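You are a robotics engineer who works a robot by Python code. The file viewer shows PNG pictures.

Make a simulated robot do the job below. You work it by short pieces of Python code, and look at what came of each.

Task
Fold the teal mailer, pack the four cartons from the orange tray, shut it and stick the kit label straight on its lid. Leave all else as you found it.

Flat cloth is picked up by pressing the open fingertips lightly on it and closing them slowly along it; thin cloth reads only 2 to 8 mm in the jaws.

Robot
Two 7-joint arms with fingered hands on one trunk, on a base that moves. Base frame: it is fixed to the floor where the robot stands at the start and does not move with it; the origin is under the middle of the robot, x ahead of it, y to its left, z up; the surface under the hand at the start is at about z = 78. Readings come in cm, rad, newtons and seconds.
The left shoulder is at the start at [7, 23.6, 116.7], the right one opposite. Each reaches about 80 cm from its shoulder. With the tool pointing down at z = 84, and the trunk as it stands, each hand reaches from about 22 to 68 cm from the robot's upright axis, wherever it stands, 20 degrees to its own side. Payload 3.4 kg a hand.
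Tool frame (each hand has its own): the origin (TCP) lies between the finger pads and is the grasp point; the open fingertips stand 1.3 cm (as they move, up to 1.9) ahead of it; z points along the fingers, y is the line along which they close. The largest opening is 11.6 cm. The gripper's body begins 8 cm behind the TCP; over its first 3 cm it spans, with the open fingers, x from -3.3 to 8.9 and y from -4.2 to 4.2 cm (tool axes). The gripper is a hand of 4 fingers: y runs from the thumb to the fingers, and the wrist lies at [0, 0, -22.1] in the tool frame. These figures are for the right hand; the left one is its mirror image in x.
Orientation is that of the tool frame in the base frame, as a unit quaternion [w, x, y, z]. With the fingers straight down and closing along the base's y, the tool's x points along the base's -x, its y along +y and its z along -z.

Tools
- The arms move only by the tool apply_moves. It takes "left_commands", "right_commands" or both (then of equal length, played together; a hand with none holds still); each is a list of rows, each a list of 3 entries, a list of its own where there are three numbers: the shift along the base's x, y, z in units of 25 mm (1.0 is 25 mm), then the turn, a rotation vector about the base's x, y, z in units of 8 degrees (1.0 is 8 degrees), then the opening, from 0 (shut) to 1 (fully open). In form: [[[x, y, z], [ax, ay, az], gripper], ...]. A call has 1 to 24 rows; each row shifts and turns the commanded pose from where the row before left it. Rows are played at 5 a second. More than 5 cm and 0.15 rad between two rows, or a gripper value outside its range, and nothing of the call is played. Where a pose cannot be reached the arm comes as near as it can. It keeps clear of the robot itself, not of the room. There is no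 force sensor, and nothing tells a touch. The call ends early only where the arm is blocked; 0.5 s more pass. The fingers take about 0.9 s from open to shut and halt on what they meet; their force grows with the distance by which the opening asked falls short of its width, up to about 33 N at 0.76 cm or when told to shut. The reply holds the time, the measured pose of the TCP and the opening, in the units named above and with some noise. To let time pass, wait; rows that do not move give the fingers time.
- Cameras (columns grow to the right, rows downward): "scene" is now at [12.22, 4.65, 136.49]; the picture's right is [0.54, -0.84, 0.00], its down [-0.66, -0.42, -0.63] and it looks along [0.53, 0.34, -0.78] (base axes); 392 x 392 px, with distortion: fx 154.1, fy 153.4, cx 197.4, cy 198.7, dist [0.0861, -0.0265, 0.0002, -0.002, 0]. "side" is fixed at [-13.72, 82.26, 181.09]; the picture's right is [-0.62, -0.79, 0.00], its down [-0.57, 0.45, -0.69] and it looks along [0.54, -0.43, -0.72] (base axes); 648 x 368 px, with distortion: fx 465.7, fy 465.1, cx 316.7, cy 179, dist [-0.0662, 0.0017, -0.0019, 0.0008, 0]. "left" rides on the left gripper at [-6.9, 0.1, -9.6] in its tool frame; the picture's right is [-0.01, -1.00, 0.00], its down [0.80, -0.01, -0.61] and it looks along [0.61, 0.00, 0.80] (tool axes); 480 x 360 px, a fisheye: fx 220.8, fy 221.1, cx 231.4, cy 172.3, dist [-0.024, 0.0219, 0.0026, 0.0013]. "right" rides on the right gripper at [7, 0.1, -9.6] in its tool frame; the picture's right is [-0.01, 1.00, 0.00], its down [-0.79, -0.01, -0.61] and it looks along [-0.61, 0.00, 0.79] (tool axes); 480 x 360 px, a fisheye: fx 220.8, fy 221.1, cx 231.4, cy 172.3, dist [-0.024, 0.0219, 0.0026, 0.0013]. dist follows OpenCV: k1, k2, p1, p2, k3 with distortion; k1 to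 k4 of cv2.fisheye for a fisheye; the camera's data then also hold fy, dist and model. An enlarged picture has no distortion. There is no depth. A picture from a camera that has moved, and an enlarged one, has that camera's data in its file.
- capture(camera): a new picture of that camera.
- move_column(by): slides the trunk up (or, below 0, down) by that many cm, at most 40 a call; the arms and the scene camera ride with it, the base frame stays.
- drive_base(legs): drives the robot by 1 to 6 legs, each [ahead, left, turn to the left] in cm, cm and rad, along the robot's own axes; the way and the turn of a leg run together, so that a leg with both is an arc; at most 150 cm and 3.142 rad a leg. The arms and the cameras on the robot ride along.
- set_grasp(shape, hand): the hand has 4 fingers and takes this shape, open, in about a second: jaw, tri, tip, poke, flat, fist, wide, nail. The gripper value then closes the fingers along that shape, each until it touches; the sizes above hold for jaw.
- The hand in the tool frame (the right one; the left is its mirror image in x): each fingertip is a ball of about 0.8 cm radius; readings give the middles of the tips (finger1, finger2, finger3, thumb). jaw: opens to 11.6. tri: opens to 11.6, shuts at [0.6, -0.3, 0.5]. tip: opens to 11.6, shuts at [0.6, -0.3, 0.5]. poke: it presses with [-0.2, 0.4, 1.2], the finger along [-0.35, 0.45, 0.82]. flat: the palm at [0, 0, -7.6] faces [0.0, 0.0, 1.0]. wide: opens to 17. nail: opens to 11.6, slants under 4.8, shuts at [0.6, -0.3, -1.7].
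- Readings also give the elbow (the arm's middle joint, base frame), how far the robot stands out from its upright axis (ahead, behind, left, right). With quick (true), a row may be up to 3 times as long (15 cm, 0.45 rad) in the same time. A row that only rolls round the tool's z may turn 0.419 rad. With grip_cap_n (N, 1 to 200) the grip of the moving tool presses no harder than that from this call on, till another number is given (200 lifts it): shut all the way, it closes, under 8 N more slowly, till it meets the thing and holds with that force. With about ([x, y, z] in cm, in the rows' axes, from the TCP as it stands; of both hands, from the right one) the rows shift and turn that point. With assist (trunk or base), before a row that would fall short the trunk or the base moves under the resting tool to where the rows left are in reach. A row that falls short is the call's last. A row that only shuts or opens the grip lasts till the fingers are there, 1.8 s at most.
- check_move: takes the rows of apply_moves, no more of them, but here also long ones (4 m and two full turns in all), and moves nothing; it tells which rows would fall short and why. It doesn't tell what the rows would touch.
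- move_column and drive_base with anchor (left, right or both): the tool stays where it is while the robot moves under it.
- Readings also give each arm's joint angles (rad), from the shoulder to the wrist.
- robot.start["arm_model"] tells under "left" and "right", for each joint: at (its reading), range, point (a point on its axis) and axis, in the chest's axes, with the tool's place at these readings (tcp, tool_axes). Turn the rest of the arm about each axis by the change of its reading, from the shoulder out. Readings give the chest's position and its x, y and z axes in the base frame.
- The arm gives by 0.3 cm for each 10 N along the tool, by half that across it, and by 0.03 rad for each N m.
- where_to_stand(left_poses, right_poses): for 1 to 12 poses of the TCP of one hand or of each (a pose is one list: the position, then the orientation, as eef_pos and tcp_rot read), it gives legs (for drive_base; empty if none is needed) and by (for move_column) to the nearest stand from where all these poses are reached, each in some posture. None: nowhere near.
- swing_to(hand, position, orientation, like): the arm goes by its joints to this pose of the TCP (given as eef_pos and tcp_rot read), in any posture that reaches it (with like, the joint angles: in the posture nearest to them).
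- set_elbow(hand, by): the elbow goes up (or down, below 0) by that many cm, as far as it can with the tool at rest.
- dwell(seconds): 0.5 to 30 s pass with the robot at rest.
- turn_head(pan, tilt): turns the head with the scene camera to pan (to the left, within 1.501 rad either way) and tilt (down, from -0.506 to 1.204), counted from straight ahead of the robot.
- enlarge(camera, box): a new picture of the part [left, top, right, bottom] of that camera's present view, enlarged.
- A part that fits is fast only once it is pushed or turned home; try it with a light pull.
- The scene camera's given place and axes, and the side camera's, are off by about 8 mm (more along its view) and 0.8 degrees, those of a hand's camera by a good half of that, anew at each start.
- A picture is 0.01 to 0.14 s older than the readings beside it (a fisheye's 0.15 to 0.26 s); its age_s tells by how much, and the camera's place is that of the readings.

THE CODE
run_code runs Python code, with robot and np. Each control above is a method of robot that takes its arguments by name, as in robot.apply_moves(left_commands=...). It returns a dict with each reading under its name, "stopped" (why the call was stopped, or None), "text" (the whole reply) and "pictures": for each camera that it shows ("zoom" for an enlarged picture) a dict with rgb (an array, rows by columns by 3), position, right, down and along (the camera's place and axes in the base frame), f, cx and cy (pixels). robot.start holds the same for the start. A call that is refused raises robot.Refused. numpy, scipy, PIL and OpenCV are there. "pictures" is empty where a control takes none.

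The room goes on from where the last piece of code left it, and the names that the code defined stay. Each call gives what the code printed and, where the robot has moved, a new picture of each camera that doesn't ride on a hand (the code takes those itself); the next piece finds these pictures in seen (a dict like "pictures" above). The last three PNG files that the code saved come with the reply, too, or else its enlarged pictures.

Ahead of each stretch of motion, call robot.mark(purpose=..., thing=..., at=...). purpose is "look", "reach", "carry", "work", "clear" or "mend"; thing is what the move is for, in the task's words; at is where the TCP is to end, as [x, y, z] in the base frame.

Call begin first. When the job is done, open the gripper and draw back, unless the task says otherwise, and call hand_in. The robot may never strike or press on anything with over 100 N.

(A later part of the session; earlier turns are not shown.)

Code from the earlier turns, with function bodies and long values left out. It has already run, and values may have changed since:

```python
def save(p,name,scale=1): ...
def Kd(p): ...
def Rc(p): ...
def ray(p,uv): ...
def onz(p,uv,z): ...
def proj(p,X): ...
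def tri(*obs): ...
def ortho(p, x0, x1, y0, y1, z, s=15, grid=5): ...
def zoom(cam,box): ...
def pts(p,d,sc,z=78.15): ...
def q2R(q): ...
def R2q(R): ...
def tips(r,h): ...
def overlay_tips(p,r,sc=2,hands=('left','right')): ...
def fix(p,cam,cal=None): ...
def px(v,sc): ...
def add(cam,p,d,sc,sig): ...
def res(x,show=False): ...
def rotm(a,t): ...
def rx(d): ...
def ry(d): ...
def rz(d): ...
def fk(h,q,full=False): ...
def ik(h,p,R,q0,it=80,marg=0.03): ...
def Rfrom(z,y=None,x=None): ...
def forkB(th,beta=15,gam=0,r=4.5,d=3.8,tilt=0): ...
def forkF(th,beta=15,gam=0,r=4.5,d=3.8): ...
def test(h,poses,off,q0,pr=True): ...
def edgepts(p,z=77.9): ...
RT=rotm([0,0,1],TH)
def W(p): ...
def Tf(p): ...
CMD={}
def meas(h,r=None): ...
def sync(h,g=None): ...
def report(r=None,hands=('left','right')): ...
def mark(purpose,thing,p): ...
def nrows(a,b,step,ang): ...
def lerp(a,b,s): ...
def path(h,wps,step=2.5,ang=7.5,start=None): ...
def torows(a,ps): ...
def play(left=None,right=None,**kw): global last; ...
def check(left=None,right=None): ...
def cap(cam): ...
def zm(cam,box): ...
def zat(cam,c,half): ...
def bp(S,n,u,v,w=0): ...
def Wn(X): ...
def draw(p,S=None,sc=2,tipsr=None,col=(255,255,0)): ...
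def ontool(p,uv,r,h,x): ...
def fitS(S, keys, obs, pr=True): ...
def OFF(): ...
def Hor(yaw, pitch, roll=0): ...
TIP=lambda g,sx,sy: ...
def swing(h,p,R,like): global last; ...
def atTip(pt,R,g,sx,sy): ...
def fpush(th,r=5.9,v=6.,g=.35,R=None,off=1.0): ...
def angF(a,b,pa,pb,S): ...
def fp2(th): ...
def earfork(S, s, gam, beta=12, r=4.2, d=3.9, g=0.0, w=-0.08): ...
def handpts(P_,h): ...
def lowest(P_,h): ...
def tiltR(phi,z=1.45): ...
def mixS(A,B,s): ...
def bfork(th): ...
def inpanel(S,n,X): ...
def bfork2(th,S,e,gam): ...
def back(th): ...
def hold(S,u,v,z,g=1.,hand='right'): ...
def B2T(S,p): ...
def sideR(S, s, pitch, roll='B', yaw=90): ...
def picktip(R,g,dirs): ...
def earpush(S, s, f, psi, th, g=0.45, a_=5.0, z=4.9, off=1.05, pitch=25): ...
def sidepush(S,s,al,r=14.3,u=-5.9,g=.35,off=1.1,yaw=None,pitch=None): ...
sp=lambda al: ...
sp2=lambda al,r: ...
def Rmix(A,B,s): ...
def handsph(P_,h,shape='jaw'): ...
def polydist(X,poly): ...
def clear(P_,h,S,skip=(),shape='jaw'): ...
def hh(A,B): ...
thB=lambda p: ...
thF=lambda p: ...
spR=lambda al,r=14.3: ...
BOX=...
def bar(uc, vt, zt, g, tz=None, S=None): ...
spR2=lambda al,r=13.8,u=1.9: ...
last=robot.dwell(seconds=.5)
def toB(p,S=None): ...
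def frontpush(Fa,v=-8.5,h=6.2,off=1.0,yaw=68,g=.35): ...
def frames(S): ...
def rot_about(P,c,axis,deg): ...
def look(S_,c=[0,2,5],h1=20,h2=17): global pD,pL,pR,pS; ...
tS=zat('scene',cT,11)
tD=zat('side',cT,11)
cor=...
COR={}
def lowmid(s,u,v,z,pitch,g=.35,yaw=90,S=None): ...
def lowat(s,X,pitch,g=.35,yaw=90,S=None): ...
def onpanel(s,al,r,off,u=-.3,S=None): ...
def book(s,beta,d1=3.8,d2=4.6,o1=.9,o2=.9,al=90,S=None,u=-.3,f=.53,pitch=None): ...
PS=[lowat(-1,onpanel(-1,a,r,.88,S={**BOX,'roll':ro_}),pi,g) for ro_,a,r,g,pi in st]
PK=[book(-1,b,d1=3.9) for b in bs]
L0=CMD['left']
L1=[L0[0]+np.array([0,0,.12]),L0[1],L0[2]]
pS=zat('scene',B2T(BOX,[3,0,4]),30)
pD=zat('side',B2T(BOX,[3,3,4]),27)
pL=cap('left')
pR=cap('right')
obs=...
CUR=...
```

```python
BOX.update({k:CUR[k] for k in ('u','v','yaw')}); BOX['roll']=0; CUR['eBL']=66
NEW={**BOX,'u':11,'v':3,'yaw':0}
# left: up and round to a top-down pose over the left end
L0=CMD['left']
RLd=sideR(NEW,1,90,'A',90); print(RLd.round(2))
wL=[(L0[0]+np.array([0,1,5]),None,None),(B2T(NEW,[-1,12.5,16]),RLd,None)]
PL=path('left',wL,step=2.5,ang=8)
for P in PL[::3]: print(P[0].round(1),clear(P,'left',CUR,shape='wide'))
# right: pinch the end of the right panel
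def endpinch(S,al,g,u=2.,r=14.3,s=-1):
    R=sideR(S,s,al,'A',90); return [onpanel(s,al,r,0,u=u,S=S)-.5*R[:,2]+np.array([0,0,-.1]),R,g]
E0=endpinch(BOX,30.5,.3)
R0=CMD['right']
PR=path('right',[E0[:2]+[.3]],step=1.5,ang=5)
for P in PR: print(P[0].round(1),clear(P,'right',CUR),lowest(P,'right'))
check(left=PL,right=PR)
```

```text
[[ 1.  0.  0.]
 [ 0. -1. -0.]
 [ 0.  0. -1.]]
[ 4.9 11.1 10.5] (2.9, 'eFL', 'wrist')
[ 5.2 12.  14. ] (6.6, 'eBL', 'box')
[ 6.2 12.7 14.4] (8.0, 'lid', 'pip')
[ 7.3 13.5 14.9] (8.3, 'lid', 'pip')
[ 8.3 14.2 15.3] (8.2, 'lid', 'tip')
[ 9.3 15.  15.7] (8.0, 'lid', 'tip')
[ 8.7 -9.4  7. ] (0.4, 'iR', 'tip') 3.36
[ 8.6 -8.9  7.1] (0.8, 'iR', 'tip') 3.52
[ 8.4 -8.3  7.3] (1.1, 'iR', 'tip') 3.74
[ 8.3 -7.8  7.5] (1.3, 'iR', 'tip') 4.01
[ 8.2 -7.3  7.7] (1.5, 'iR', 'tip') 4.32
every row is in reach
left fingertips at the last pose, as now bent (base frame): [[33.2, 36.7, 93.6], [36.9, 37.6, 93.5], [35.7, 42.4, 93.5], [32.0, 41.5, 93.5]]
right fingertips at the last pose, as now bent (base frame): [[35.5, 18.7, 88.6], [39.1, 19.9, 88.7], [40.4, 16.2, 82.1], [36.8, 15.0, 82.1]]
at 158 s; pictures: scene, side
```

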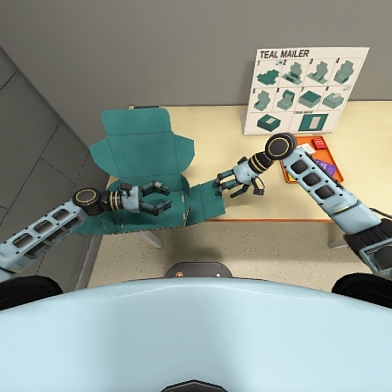

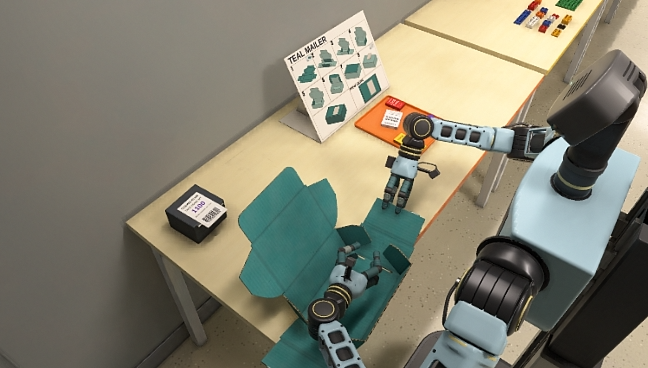

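```python
mark('mend','teal mailer blank (draw it back onto the table)',endpinch(NEW,30.5,0)[0])
PR2=PR+path('right',[(None,None,0.,3)],start=PR[-1])
PR2+=[PR2[-1]]*(len(PL)-len(PR2)-4)
Pd=path('right',[endpinch(NEW,30.5,0)],step=1.8,start=PR2[-1])
play(left=PL,right=PR2+Pd); report()
BOX.update(NEW); CUR.update(u=11,v=3,yaw=0,F=72,B=55)
look(CUR,c=[0,0,5],h1=24,h2=20)
```

```text
left p [10.03 15.53 16.07] err [0.03 0.03 0.07] rot err [ 0.3 -0.2  0.1] w 3.35 q [1.166, 0.78, -1.133, 2.002, 1.361, -1.819, -0.435]
   tips [[8.1, 13.0, 15.66], [11.92, 13.01, 15.54], [11.95, 18.06, 15.59], [8.14, 18.1, 15.64]]
right p [ 13.04 -21.81   7.72] err [0.04 0.04 0.06] rot err [0.1 0.1 0. ] w 0.0 q [0.258, 0.782, -0.246, 1.491, 1.841, -1.484, -1.491]
   tips [[11.12, -21.17, 8.17], [14.97, -21.04, 8.22], [14.87, -21.66, 7.22], [11.14, -21.83, 7.18]]
t 163.1 chest [-32.1  -0.1  38.7]
at 163 s; pictures: scene, side, a.png, b.png, c.png
```

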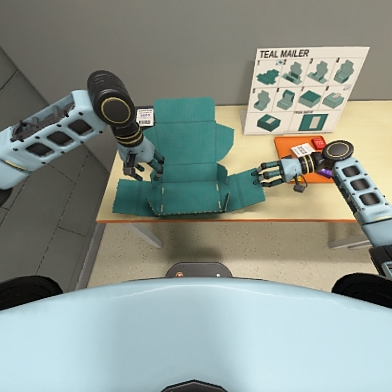

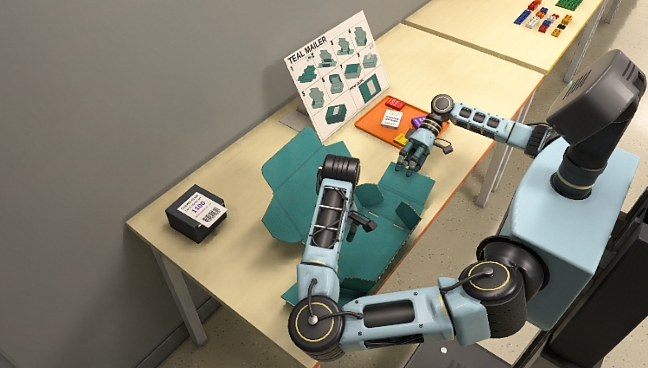

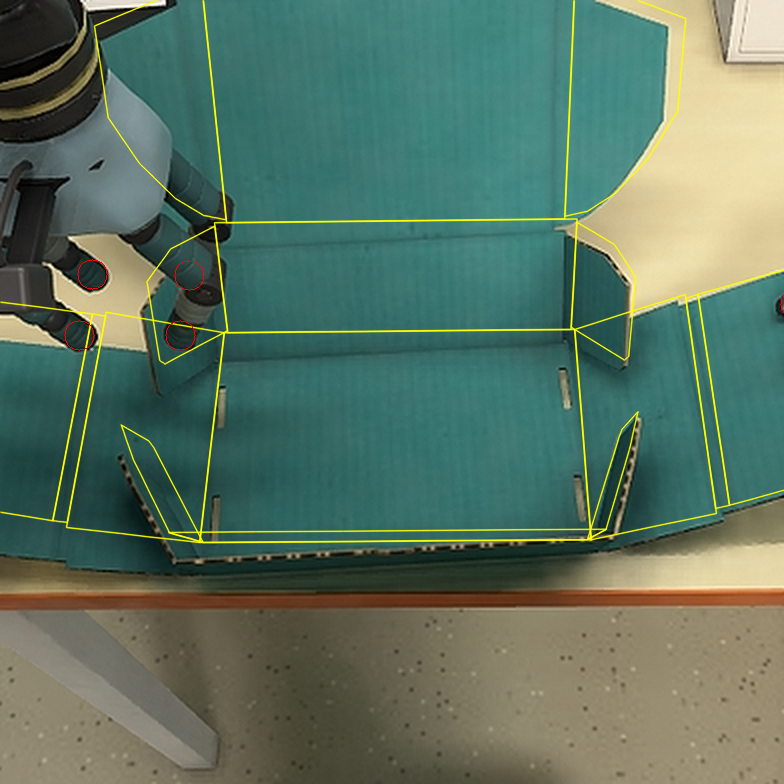

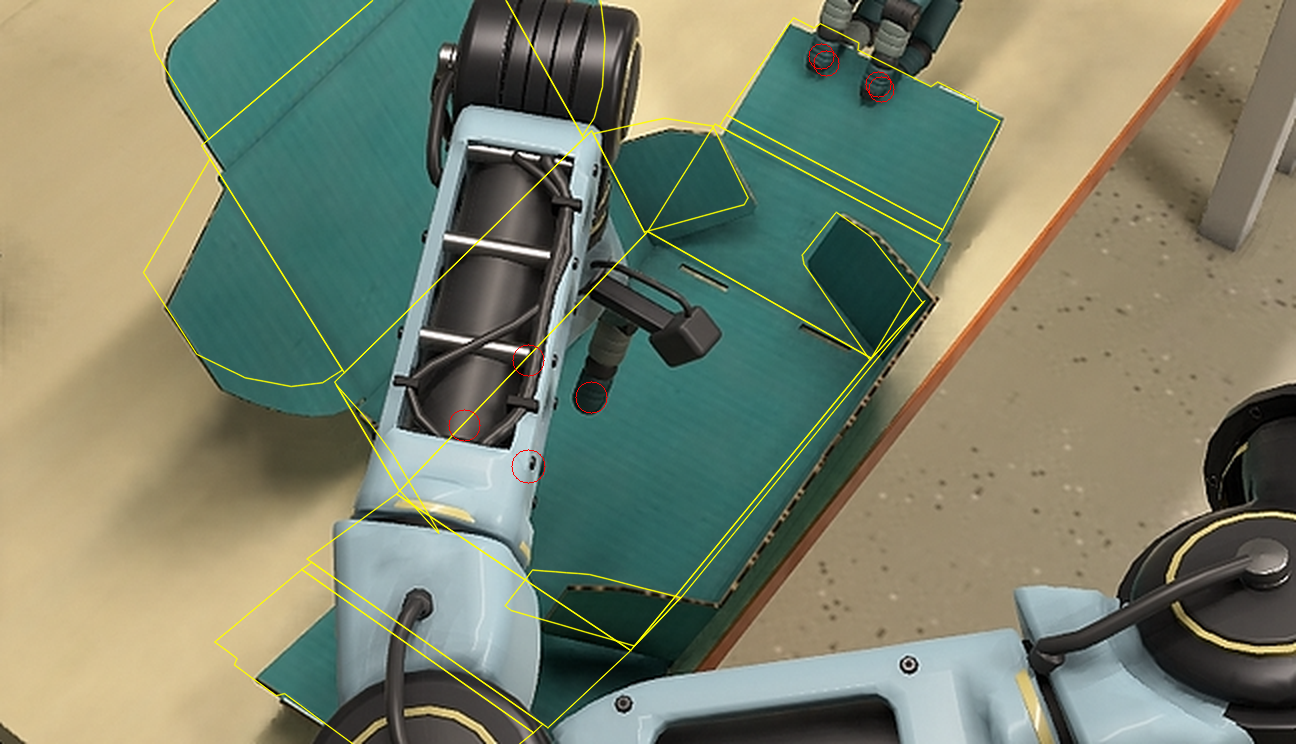

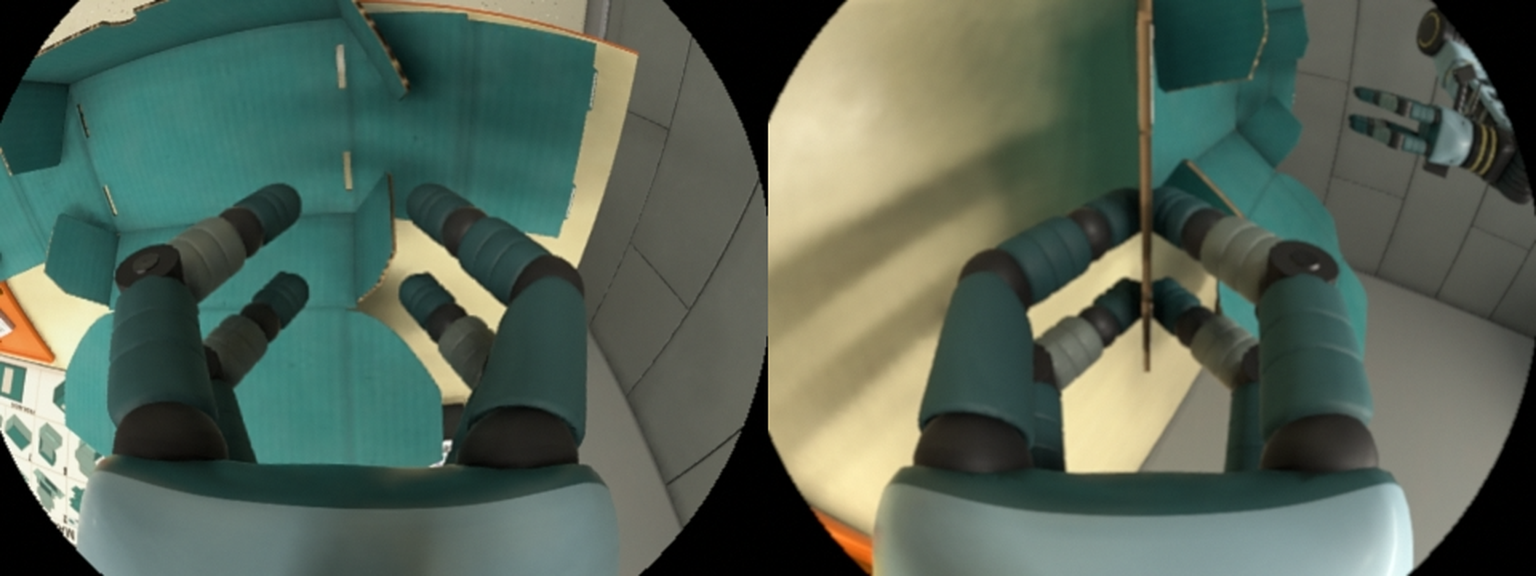

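```python
def O(pic,sc,L,dx=0): return [(pic,sc,n,uv,(p[0]-dx,p[1])) for n,uv,p in L]
K={'FRt':('F',(-15.42,-11.85)),'FLt':('F',(-15.42,11.85)),'BRt':('B',(15.42,-11.85)),'BLt':('B',(15.42,11.85)),'FRb':('base',(-7.8,-12)),'FLb':('base',(-7.8,12)),'BRb':('base',(7.8,-12)),'BLb':('base',(7.8,12)),
'eBRt':('eBR',(13.57,-19.05)),'eBRb':('eBR',(8.44,-19.03)),'eFRt':('eFR',(-13.57,-19.05)),'eFRb':('eFR',(-8.44,-19.03)),'eBLt':('eBL',(13.57,19.05)),'eBLb':('eBL',(8.44,19.03)),'eFLt':('eFL',(-13.57,19.05)),'eFLb':('eFL',(-8.44,19.03)),
'oRf':('oR',(-7.8,-19.9)),'oRb':('oR',(7.8,-19.9)),'oLf':('oL',(-7.8,19.9)),'oLb':('oL',(7.8,19.9)),'iRf':('iR',(-7.07,-28)),'iRb':('iR',(7.07,-28)),'iLf':('iL',(-7.07,28)),'iLb':('iL',(7.07,28)),
'wR1':('wR',(27.25,-17.78)),'wR2':('wR',(22,-17.78)),'wL1':('wL',(27.25,17.78)),'wL2':('wL',(22,17.78)),'lidL':('lid',(30.4,11.05)),'lidR':('lid',(30.4,-11.05))}
def OB(pic,sc,dx=0,**kw): return [(pic,sc,K[k][0],K[k][1],(p[0]-dx,p[1])) for k,p in kw.items()]
obs=OB(pS,2,FRt=(612,539),FLt=(175,560),FLb=(201,574),FRb=(590,552),BRt=(566,229),BRb=(566,341),BLb=(224,361),eBRt=(630,284),eBRb=(626,366),eFRt=(640,418),eFLt=(120,458),eBLt=(141,314),eBLb=(159,393),oRf=(723,520),oLf=(66,567),wR1=(667,26),wR2=(664,118))
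obs+=OB(pD,2,FRt=(936,299),FLt=(718,603),eFRt=(842,213),eFRb=(804,262),eBRt=(720,133),eBRb=(755,209),iRf=(1003,119),iLb=(257,680),eFLt=(567,587),eFLb=(546,620),wL1=(166,308))
obs+=OB(pL,1.6,eFLt=(407,90),eFLb=(402,97),eBLt=(394,250),eBLb=(389,175),BLt=(358,305),BLb=(356,212),iLf=(595,42),iLb=(559,236))
CUR=fitS({**CUR,'u':9.5,'sR':0},['u','v','yaw','F','B','lid','eFR','eBR','oR','eBL','eFL','oL'],obs)
BOX.update({k:CUR[k] for k in ('u','v','yaw')})
save(draw(pS,CUR,2,last),'a.png');save(draw(pL,CUR,2.5,last),'b.png')
for k in ('eFLb','eFLt','eBLb','eBLt'): print(k,toB(bp(CUR,K[k][0],*K[k][1])).round(2))
```

```text
Traceback (most recent call last):
  File "code95", line 10, in <module>
    CUR=fitS({**CUR,'u':9.5,'sR':0},['u','v','yaw','F','B','lid','eFR','eBR','oR','eBL','eFL','oL'],obs)
  File "code21", line 6, in fitS
    s=least_squares(f,[S.get(k,0) for k in keys],loss='soft_l1');Q=dict(S);Q.update(zip(keys,[round(float(v),2) for v in s.x]))
  File "code21", line 5, in f
    return np.concatenate([(proj(p,Wn(F[n][0]@np.array([*uv,0.])+F[n][1]))[0]-px(pix,sc)) for p,sc,n,uv,pix in obs])
                                   ~~^^^^^^^^^^^^^^^^^^^^^^^^^^^^^^^^^^^^
  File "code13", line 26, in Wn
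    def Wn(X): return np.array(X,float)@RT.T+O
                      ~~~~~~~~~~~~~~~~~~~~~~^~
TypeError: unsupported operand type(s) for +: 'float' and 'function'
at 163 s; pictures: none, as the robot has not moved
```

```python
a,b=cor['yellow'][0]; X=tri((tS,px(a,2.5)),(tD,px(b,2)))[0]; O=X-RT@COR['yellow'][0]; print(O)
import types
used=set()
def names(c):
    s=set(c.co_names)
    for k in c.co_consts:
        if isinstance(k,types.CodeType): s|=names(k)
    return s
for n,f in list(globals().items()):
    if isinstance(f,types.FunctionType) and f.__globals__ is globals():
        for g in names(f.__code__):
            if g in globals() and not callable(globals()[g]) and not isinstance(globals()[g],types.ModuleType): used.add((g))
print(sorted(used))
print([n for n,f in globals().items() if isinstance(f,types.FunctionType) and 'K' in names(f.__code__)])
CUR=fitS({**CUR,'u':9.5,'sR':0},['u','v','yaw','F','B','lid','eFR','eBR','oR','eBL','eFL','oL'],obs)
BOX.update({k:CUR[k] for k in ('u','v','yaw')})
save(draw(pS,CUR,2,last),'a.png');save(draw(pL,CUR,2.5,last),'b.png')
for k in ('eFLb','eFLt','eBLb','eBLt'): print(k,toB(bp(CUR,K[k][0],*K[k][1])).round(2))
```

```text
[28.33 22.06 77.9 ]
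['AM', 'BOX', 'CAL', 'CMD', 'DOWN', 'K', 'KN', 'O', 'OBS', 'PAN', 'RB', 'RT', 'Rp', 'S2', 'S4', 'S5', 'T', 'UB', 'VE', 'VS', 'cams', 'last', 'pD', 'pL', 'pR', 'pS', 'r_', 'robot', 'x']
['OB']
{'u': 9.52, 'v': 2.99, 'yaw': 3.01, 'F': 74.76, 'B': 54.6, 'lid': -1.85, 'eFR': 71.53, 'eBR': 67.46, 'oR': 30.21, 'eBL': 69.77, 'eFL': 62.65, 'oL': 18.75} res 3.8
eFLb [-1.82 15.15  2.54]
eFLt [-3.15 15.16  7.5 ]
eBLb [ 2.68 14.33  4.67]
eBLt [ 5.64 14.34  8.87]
at 163 s; pictures: a.png, b.png
```

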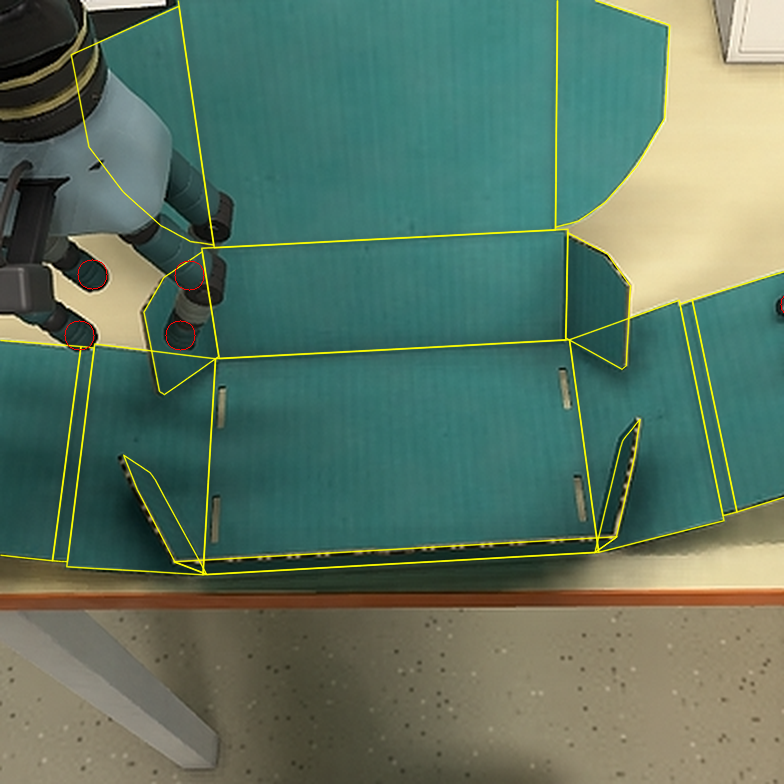

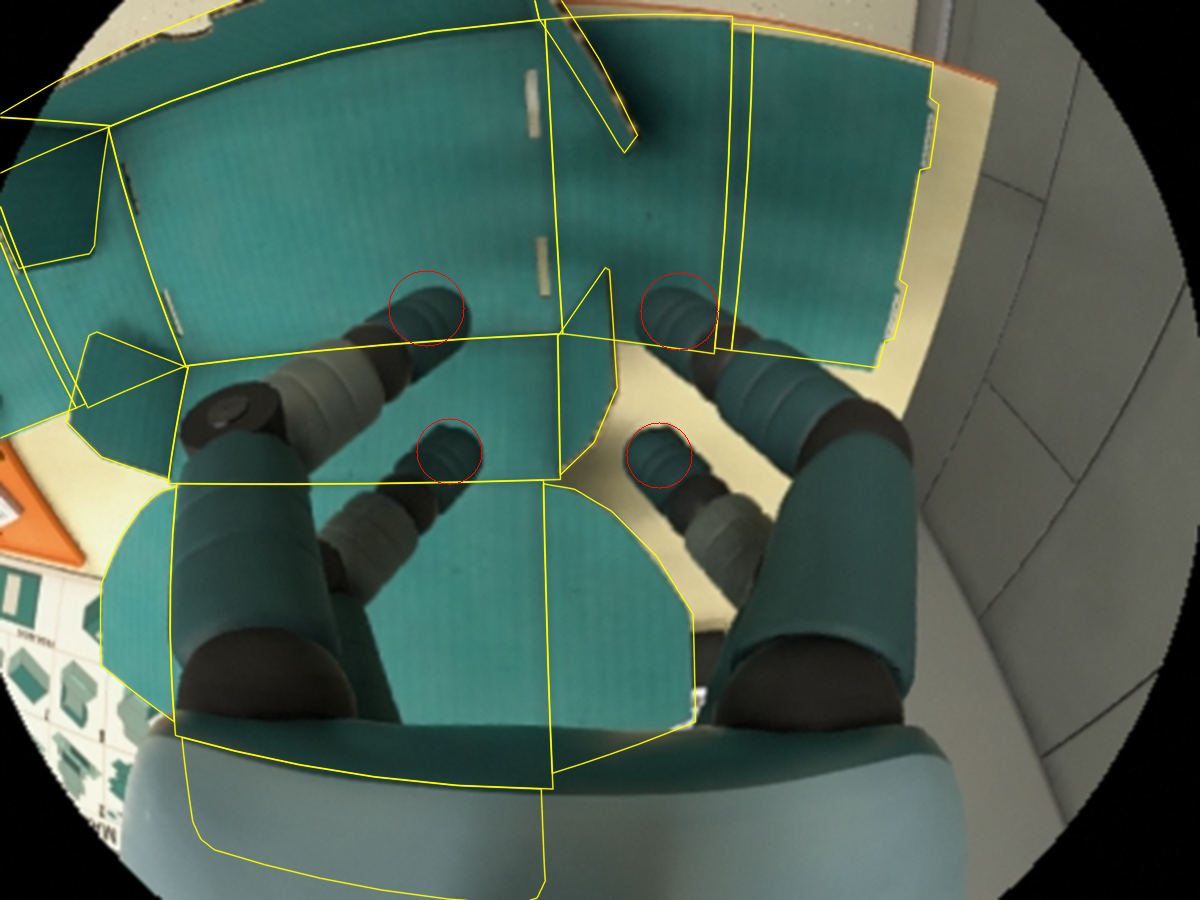

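```python
def earpinch(S,n,a=4.,h=4.5,gam=15,g=.3,hand='right'):
    su=1 if n[1]=='B' else -1; sv=1 if n[2]=='L' else -1
    Rp_,tp=frames(S)[n]; hh_=Rp_@np.array([su,0,0.]); e=Rp_@np.array([0,sv,0.]); c,s_=np.cos(np.radians(gam)),np.sin(np.radians(gam))
    z=-c*hh_-s_*e; xx=(c*e-s_*hh_)*(1 if hand=='right' else -1)*su
    R=np.c_[xx,np.cross(z,xx),z]
    return [bp(S,n,su*(7.8+h),sv*(11.85+a),-.05)-.5*z,R,g]
EP=earpinch(CUR,'eBR')
R0=CMD['right']
zb=R0[1][:,2]
wR=[(R0[0],None,.25,2),(R0[0]-3.6*zb,None,.3),(R0[0]-3*zb+np.array([0,0,4.2]),Rmix(R0[1],EP[1],.25),.3),(EP[0]-5.5*EP[1][:,2]+np.array([0,-1,0]),EP[1],.3),(EP[0]-3.5*EP[1][:,2],EP[1],.3),EP]
PR=path('right',wR,step=2.5,ang=8)
for P in PR: print(toB(P[0]).round(1),clear(P,'right',CUR))
sts=[(54.6,67.5),(59,70),(64,75),(69,81),(74,87),(79,91),(83,92),(87,92),(90,92)]
PW=[earpinch({**CUR,'B':b,'eBR':e},'eBR',g=0) for b,e in sts]
DL=lambda uc,z,g,v=11.85,S=None:[B2T(S or BOX,[uc,v,z+.5]),sideR(S or BOX,1,90,'A',90),g]
for P,(b,e) in zip(PW,sts): print(b,toB(P[0]).round(1),clear(P,'right',{**CUR,'B':b,'eBR':e},skip=('eBR',)),hh(DL(-.6,11,.7),P),clear(DL(-.6,11,.7),'left',{**CUR,'B':b}))
check(right=PR+PW)
```

```text
[  2.2 -25.    7.7] (0.5, 'iR', 'tip')
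[  2.2 -25.    7.7] (1.2, 'iR', 'tip')
[  2.1 -26.5   8.6] (1.3, 'iR', 'tip')
[  2.  -28.1   9.5] (2.1, 'iR', 'tip')
[  2.  -27.8  11.4] (1.8, 'iR', 'tip')
[  2.  -27.6  13.4] (2.7, 'iR', 'tip')
[  3.3 -25.5  13.1] (1.6, 'iR', 'tip')
[  4.5 -23.4  12.8] (1.8, 'iR', 'tip')
[  5.8 -21.3  12.5] (2.6, 'iR', 'tip')
[  7.  -19.2  12.2] (3.4, 'eBR', 'tip')
[  8.3 -17.1  11.9] (2.4, 'eBR', 'tip')
[  9.5 -15.   11.6] (1.8, 'wR', 'tip')
[  8.9 -13.8   9.8] (1.3, 'wR', 'pip')
[  8.2 -13.7   8.1] (1.1, 'wR', 'pip')
[  7.6 -13.5   6.5] (1.3, 'wR', 'pip')
54.6 [  7.6 -13.5   6.5] (1.2, 'wR', 'pip') (16.5, 'tip', 'pip') (2.9, 'eFL', 'tip')
59 [  7.1 -13.3   6.5] (1.4, 'wR', 'pip') (16.0, 'tip', 'pip') (2.9, 'eFL', 'tip')
64 [  6.4 -13.    6.5] (1.4, 'B', 'tip') (15.2, 'fin', 'pip') (2.9, 'eFL', 'tip')
69 [  5.8 -12.5   6.4] (1.4, 'B', 'tip') (14.3, 'tip', 'pip') (2.9, 'eFL', 'tip')
74 [  5.2 -12.1   6.2] (1.3, 'B', 'tip') (13.5, 'tip', 'pip') (2.9, 'eFL', 'tip')
79 [  4.7 -11.8   5.9] (1.3, 'B', 'tip') (12.9, 'tip', 'pip') (2.9, 'eFL', 'tip')
83 [  4.3 -11.8   5.7] (1.3, 'B', 'tip') (12.8, 'tip', 'pip') (2.9, 'eFL', 'tip')
87 [  3.9 -11.8   5.4] (1.3, 'B', 'tip') (12.8, 'tip', 'pip') (2.9, 'eFL', 'tip')
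90 [  3.7 -11.8   5.2] (1.3, 'B', 'tip') (12.9, 'tip', 'pip') (2.8, 'tuck', 'box')
every row is in reach
right fingertips at the last pose, as now bent (base frame): [[42.0, 17.3, 82.3], [45.5, 18.4, 83.2], [45.8, 17.2, 83.2], [42.3, 16.2, 82.4]]
at 163 s; pictures: scene, side
```

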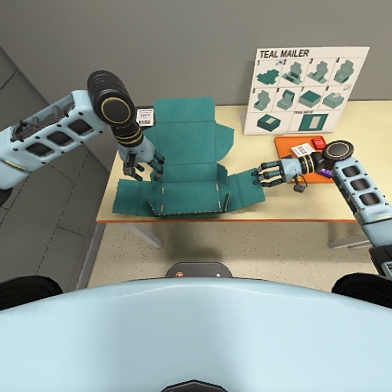

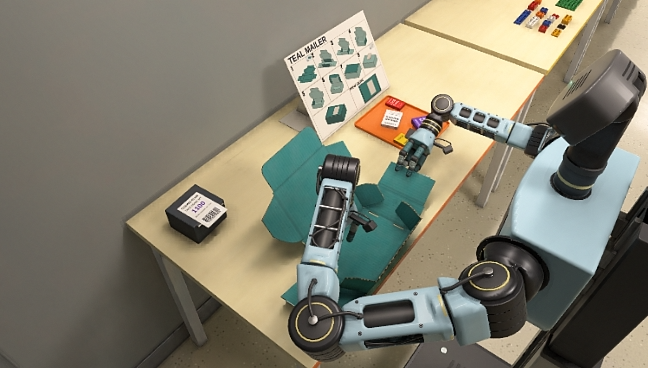

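```python
mark('reach','left ears of the mailer',DL(-.6,11,.7)[0])
last=robot.set_grasp(shape='jaw',hand='left'); CMD['left'][2]=1.
EP=earpinch(CUR,'eBR',a=4.25)
wR=[(R0[0],None,.25,2),(R0[0]-3.8*zb,None,.3),(R0[0]-3*zb+np.array([0,0,4.4]),Rmix(R0[1],EP[1],.25),.3),(EP[0]-5.7*EP[1][:,2]+np.array([-.5,-1,0]),EP[1],.3),(EP[0]-3.5*EP[1][:,2],EP[1],.3),EP,(None,None,.3,1),(None,None,0.,3)]
PR=path('right',wR,step=2.5,ang=8)
PW=[earpinch({**CUR,'B':b,'eBR':e},'eBR',a=4.25,g=0) for b,e in sts]
mark('work','back wall of the mailer',PW[-1][0])
PL=path('left',[DL(-.6,11,.72)+[12]])
play(left=PL,right=PR); 
play(right=PW[1:]); report()
CUR.update(B=90,eBR=92)
look(CUR,c=[0,0,5],h1=20,h2=17)
```

```text
left p [ 8.35 14.81 11.53] err [0.05 0.02 0.03] rot err [ 0.3 -0.4 -0.2] w 8.3 q [1.07, 0.794, -1.192, 2.051, 1.258, -1.733, -0.356]
   tips [[6.7, 9.73, 10.94], [10.49, 9.99, 11.04], [9.99, 19.79, 11.03], [6.34, 19.7, 11.16]]
right p [13.55 -8.47  5.53] err [-0.01  0.09  0.3 ] rot err [ 0.  -0.2 -0.3] w 1.84 q [0.944, 0.579, -1.271, 1.908, 0.812, -1.574, -0.374]
   tips [[11.68, -8.07, 5.18], [15.37, -7.86, 6.1], [15.39, -9.07, 6.07], [11.76, -9.23, 5.0]]
t 171.4 chest [-32.1  -0.   39. ]
at 171 s; pictures: scene, side, a.png, b.png, c.png
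```

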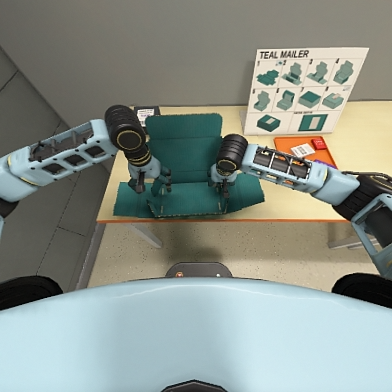

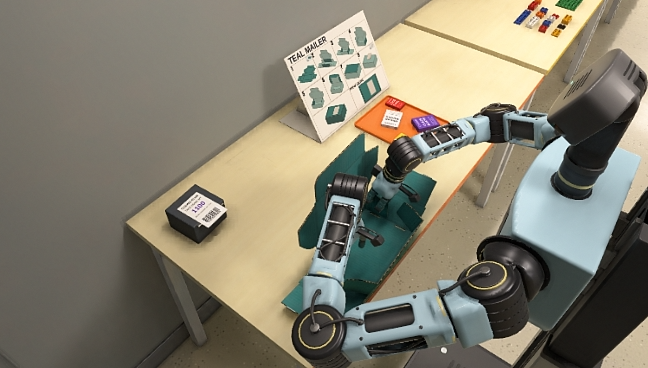

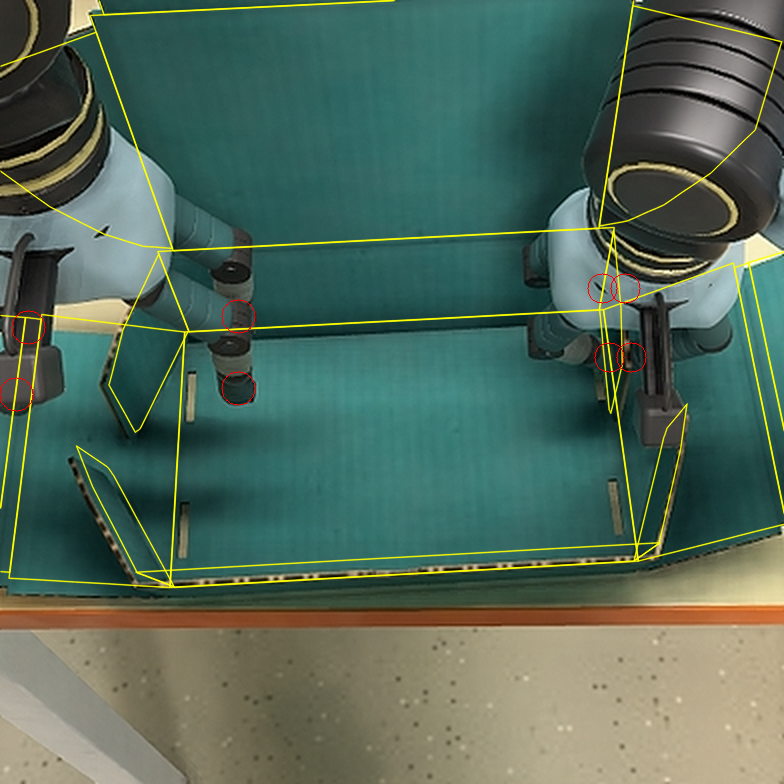

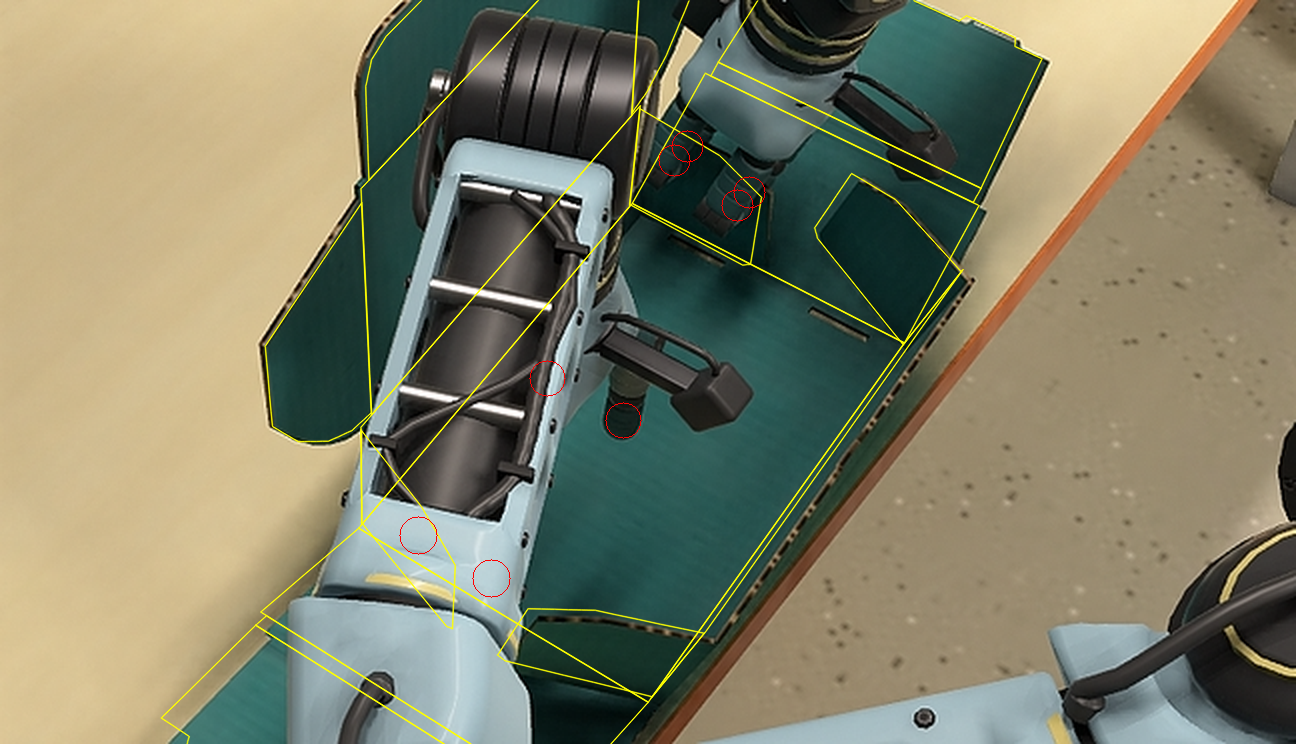

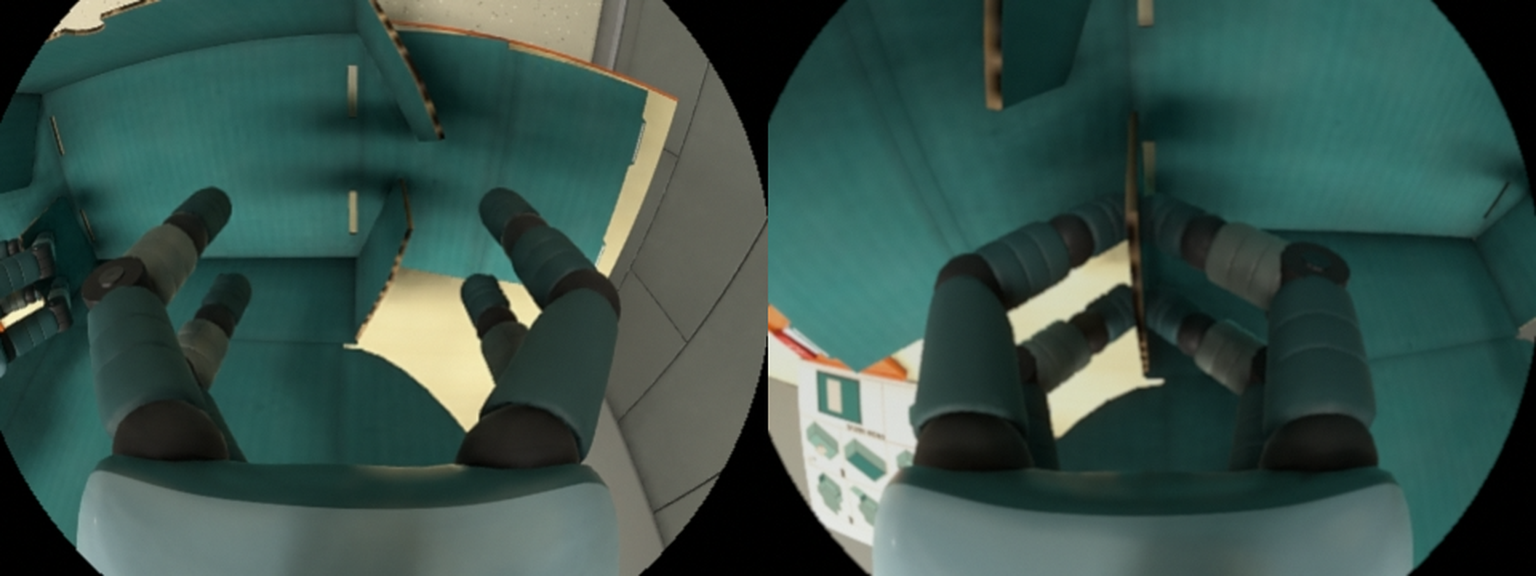

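```python
obs=OB(pS,2,FRt=(658,557),FLt=(135,584),FLb=(172,593),BLb=(186,341),eFRt=(688,415),eFLt=(70,460),eBLt=(103,386),eBLb=(130,436),oLf=(7,592))
obs+=OB(pD,2,FRt=(972,282),FLt=(713,641),eFRt=(856,182),eFRb=(816,232),iRf=(1049,63),eFLt=(536,619),wL1=(260,346),wL2=(268,427),oRf=(985,212))
obs+=OB(pL,1.6,eFLt=(442,137),eFLb=(419,139),eBLt=(410,231),eBLb=(402,183),BLt=(357,344),BLb=(356,259),iLf=(647,91),FLb=(357,32),FRb=(44,95),oLf=(510,43))
obs+=OB(pR,1.6,768,eFRt=(994,108),eFRb=(1068,83),eBRb=(1134,114),BRt=(1147,377))
CUR=fitS(CUR,['u','v','yaw','roll','F','B','lid','eFR','eBR','oR','eBL','eFL','oL'],obs)
BOX.update({k:CUR[k] for k in ('u','v','yaw')})
save(draw(pL,CUR,2.5,last),'b.png')
for k in ('eFLb','eFLt','eBLb','eBLt'): print(k,toB(bp(CUR,K[k][0],*K[k][1])).round(2))
for k,uv in (('eFLt',(442,137)),('eBLt',(410,231))):
    X=bp(CUR,K[k][0],*K[k][1]); print(k,toB(Tf(onz(pL,px(uv,1.6),77.9+X[2]))).round(2))
```

```text
{'u': 9.05, 'v': 3.05, 'yaw': 2.64, 'roll': -0.0, 'F': 73.95, 'B': 88.7, 'lid': -2.2, 'eFR': 72.26, 'eBR': 91.69, 'oR': 30.34, 'eBL': 69.48, 'eFL': 62.49, 'oL': 18.45} res 10.7
eFLb [-1.86 15.17  2.63]
eFLt [-3.26 15.18  7.56]
eBLb [ 1.09 14.37  1.04]
eBLt [ 1.19 14.37  6.17]
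eFLt [-3.29 15.11  7.56]
eBLt [ 1.88 14.34  6.17]
at 171 s; pictures: b.png
```

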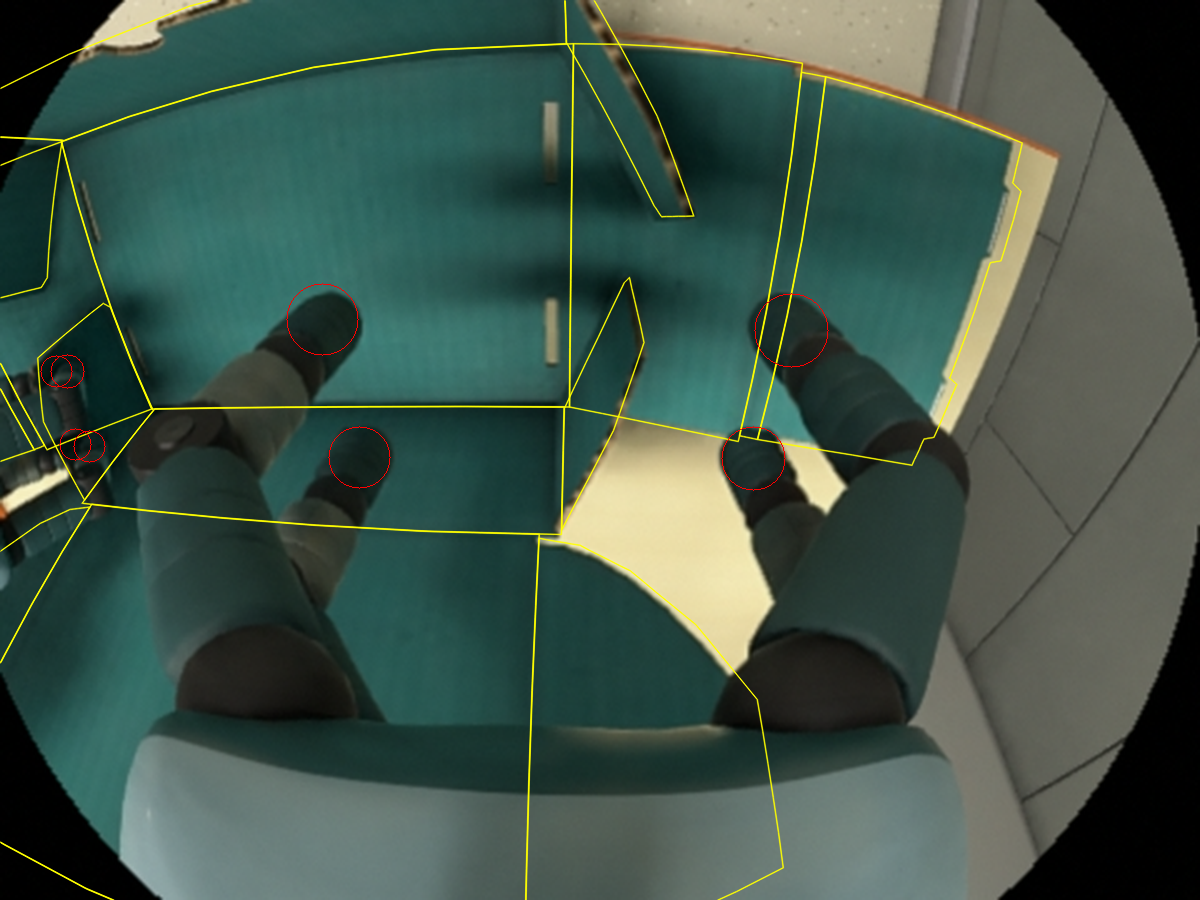

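```python
PL=path('left',[DL(-.75,8.5,.72),DL(-.75,4.1,.72)+[3],DL(-.75,4.1,.72),DL(-.7,4.1,.56),DL(-.5,4.1,.42),DL(-.42,4.1,.28),DL(-.38,4.1,.14),DL(-.38,4.1,0.)],step=2)
for P in PL: print(toB(P[0]).round(1),clear(P,'left',CUR,skip=('eFL','eBL')),clear(P,'left',CUR))
mark('work','left ears of the mailer (hold both walls up)',DL(.45,2,0)[0])
play(left=PL); report()
look({**CUR,'eFL':90,'eBL':90},c=[0,4,5],h1=18,h2=15)
```

```text
[-0.5 11.8 10.2] (3.2, 'lid', 'box') (1.8, 'eFL', 'tip')
[-0.7 11.9  9. ] (3.3, 'wL', 'box') (1.0, 'eFL', 'tip')
[-0.7 11.9  7.5] (3.1, 'wL', 'box') (0.7, 'eFL', 'tip')
[-0.7 11.9  6.1] (2.7, 'oL', 'tip') (0.6, 'eFL', 'tip')
[-0.7 11.9  4.6] (1.3, 'oL', 'tip') (0.5, 'eFL', 'fin')
[-0.7 11.9  4.6] (1.3, 'oL', 'tip') (0.5, 'eFL', 'fin')
[-0.7 11.8  4.6] (1.6, 'oL', 'tip') (-0.3, 'eFL', 'tip')
[-0.5 11.8  4.6] (1.8, 'oL', 'tip') (-0.9, 'eFL', 'tip')
[-0.4 11.8  4.6] (2.1, 'oL', 'tip') (-0.9, 'eBL', 'tip')
[-0.4 11.8  4.6] (2.3, 'oL', 'tip') (-1.0, 'eBL', 'fin')
[-0.4 11.8  4.6] (2.6, 'wL', 'box') (-0.4, 'eBL', 'fin')
left p [ 8.17 14.96  4.77] err [0.05 0.09 0.17] rot err [ 0.4 -0.4  0.2] w 1.92 q [0.958, 0.789, -1.276, 1.984, 1.115, -1.597, -0.394]
   tips [[6.27, 14.59, 4.97], [10.05, 14.47, 4.87], [10.16, 15.66, 4.81], [6.21, 15.82, 4.73]]
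right p [13.52 -8.45  5.51] err [-0.03  0.11  0.28] rot err [ 0.  -0.2 -0.3] w 1.82 q [0.942, 0.579, -1.271, 1.908, 0.812, -1.573, -0.374]
   tips [[11.65, -8.04, 5.16], [15.34, -7.84, 6.08], [15.36, -9.05, 6.05], [11.74, -9.21, 4.98]]
t 175.2 chest [-32.1   0.   39. ]
at 175 s; pictures: scene, side, a.png, b.png, c.png
```

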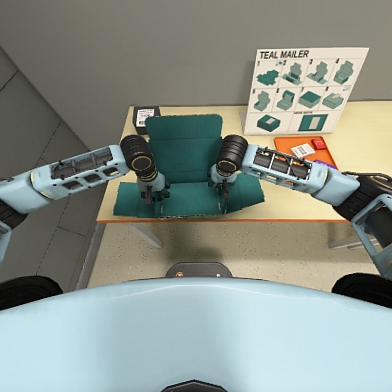

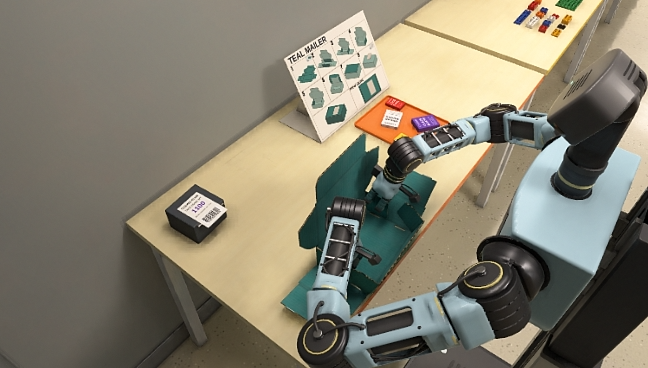

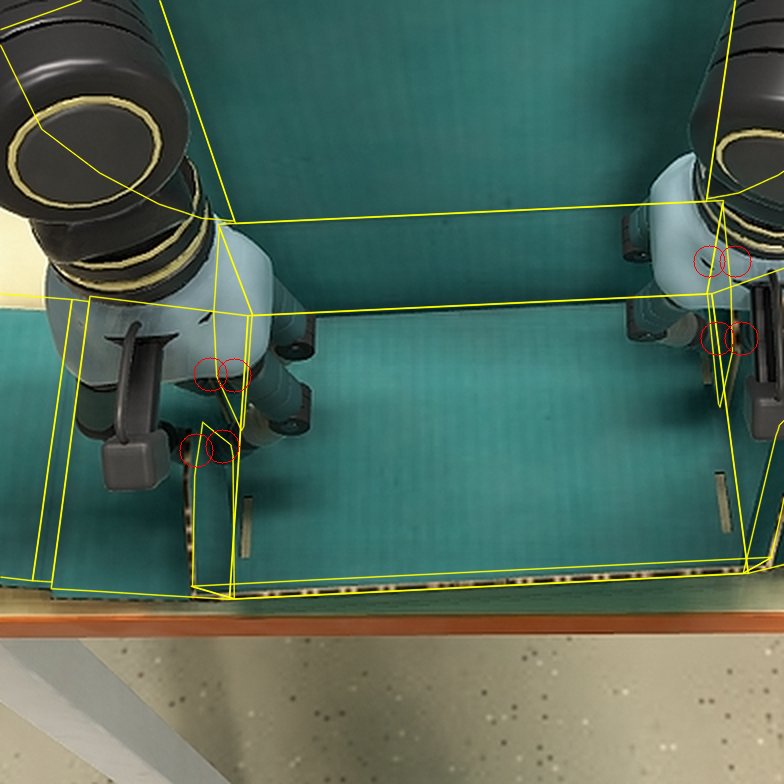

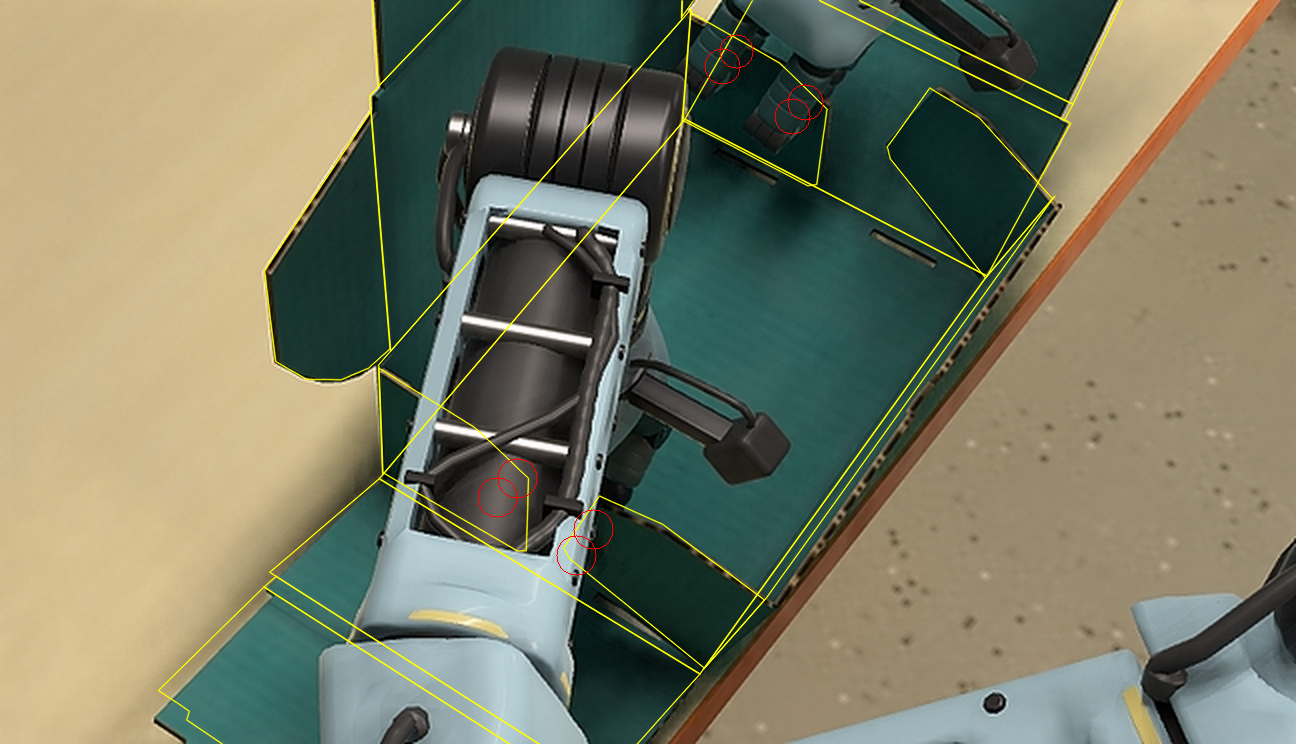

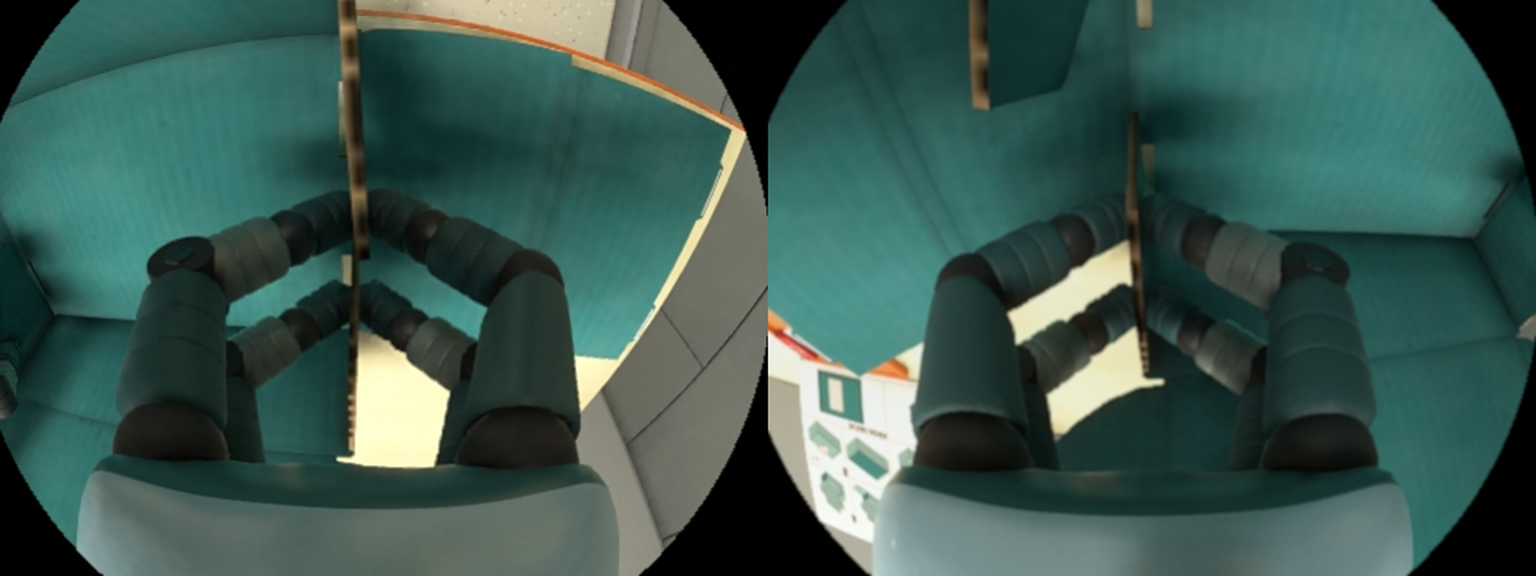

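```python
PL=[DL(u_,z_,0.) for u_,z_ in [(-.3,3.7),(-.1,3.3),(.15,2.9),(.4,2.45),(.6,2.0),(.7,1.6),(.72,1.35)]]
play(left=PL); report()
look({**CUR,'eFL':90,'eBL':90,'F':90,'B':90},c=[0,0,5],h1=18,h2=16)
```

```text
left p [ 9.08 14.82  3.67] err [-0.15 -0.1   1.82] rot err [ 0.4 -0.8 -0. ] w 1.96 q [0.948, 0.763, -1.285, 1.918, 1.091, -1.566, -0.433]
   tips [[7.17, 14.46, 3.86], [11.0, 14.39, 3.87], [11.07, 15.51, 3.72], [7.11, 15.69, 3.62]]
right p [13.36 -8.62  5.44] err [-0.2  -0.06  0.21] rot err [ 0.1 -0.7 -0.1] w 1.8 q [0.939, 0.579, -1.274, 1.904, 0.805, -1.564, -0.377]
   tips [[11.46, -8.18, 5.02], [15.17, -8.0, 6.02], [15.19, -9.21, 5.99], [11.71, -9.53, 4.91]]
t 177.0 chest [-32.6  -0.1  38.9]
at 177 s; pictures: scene, side, a.png, b.png, c.png
```

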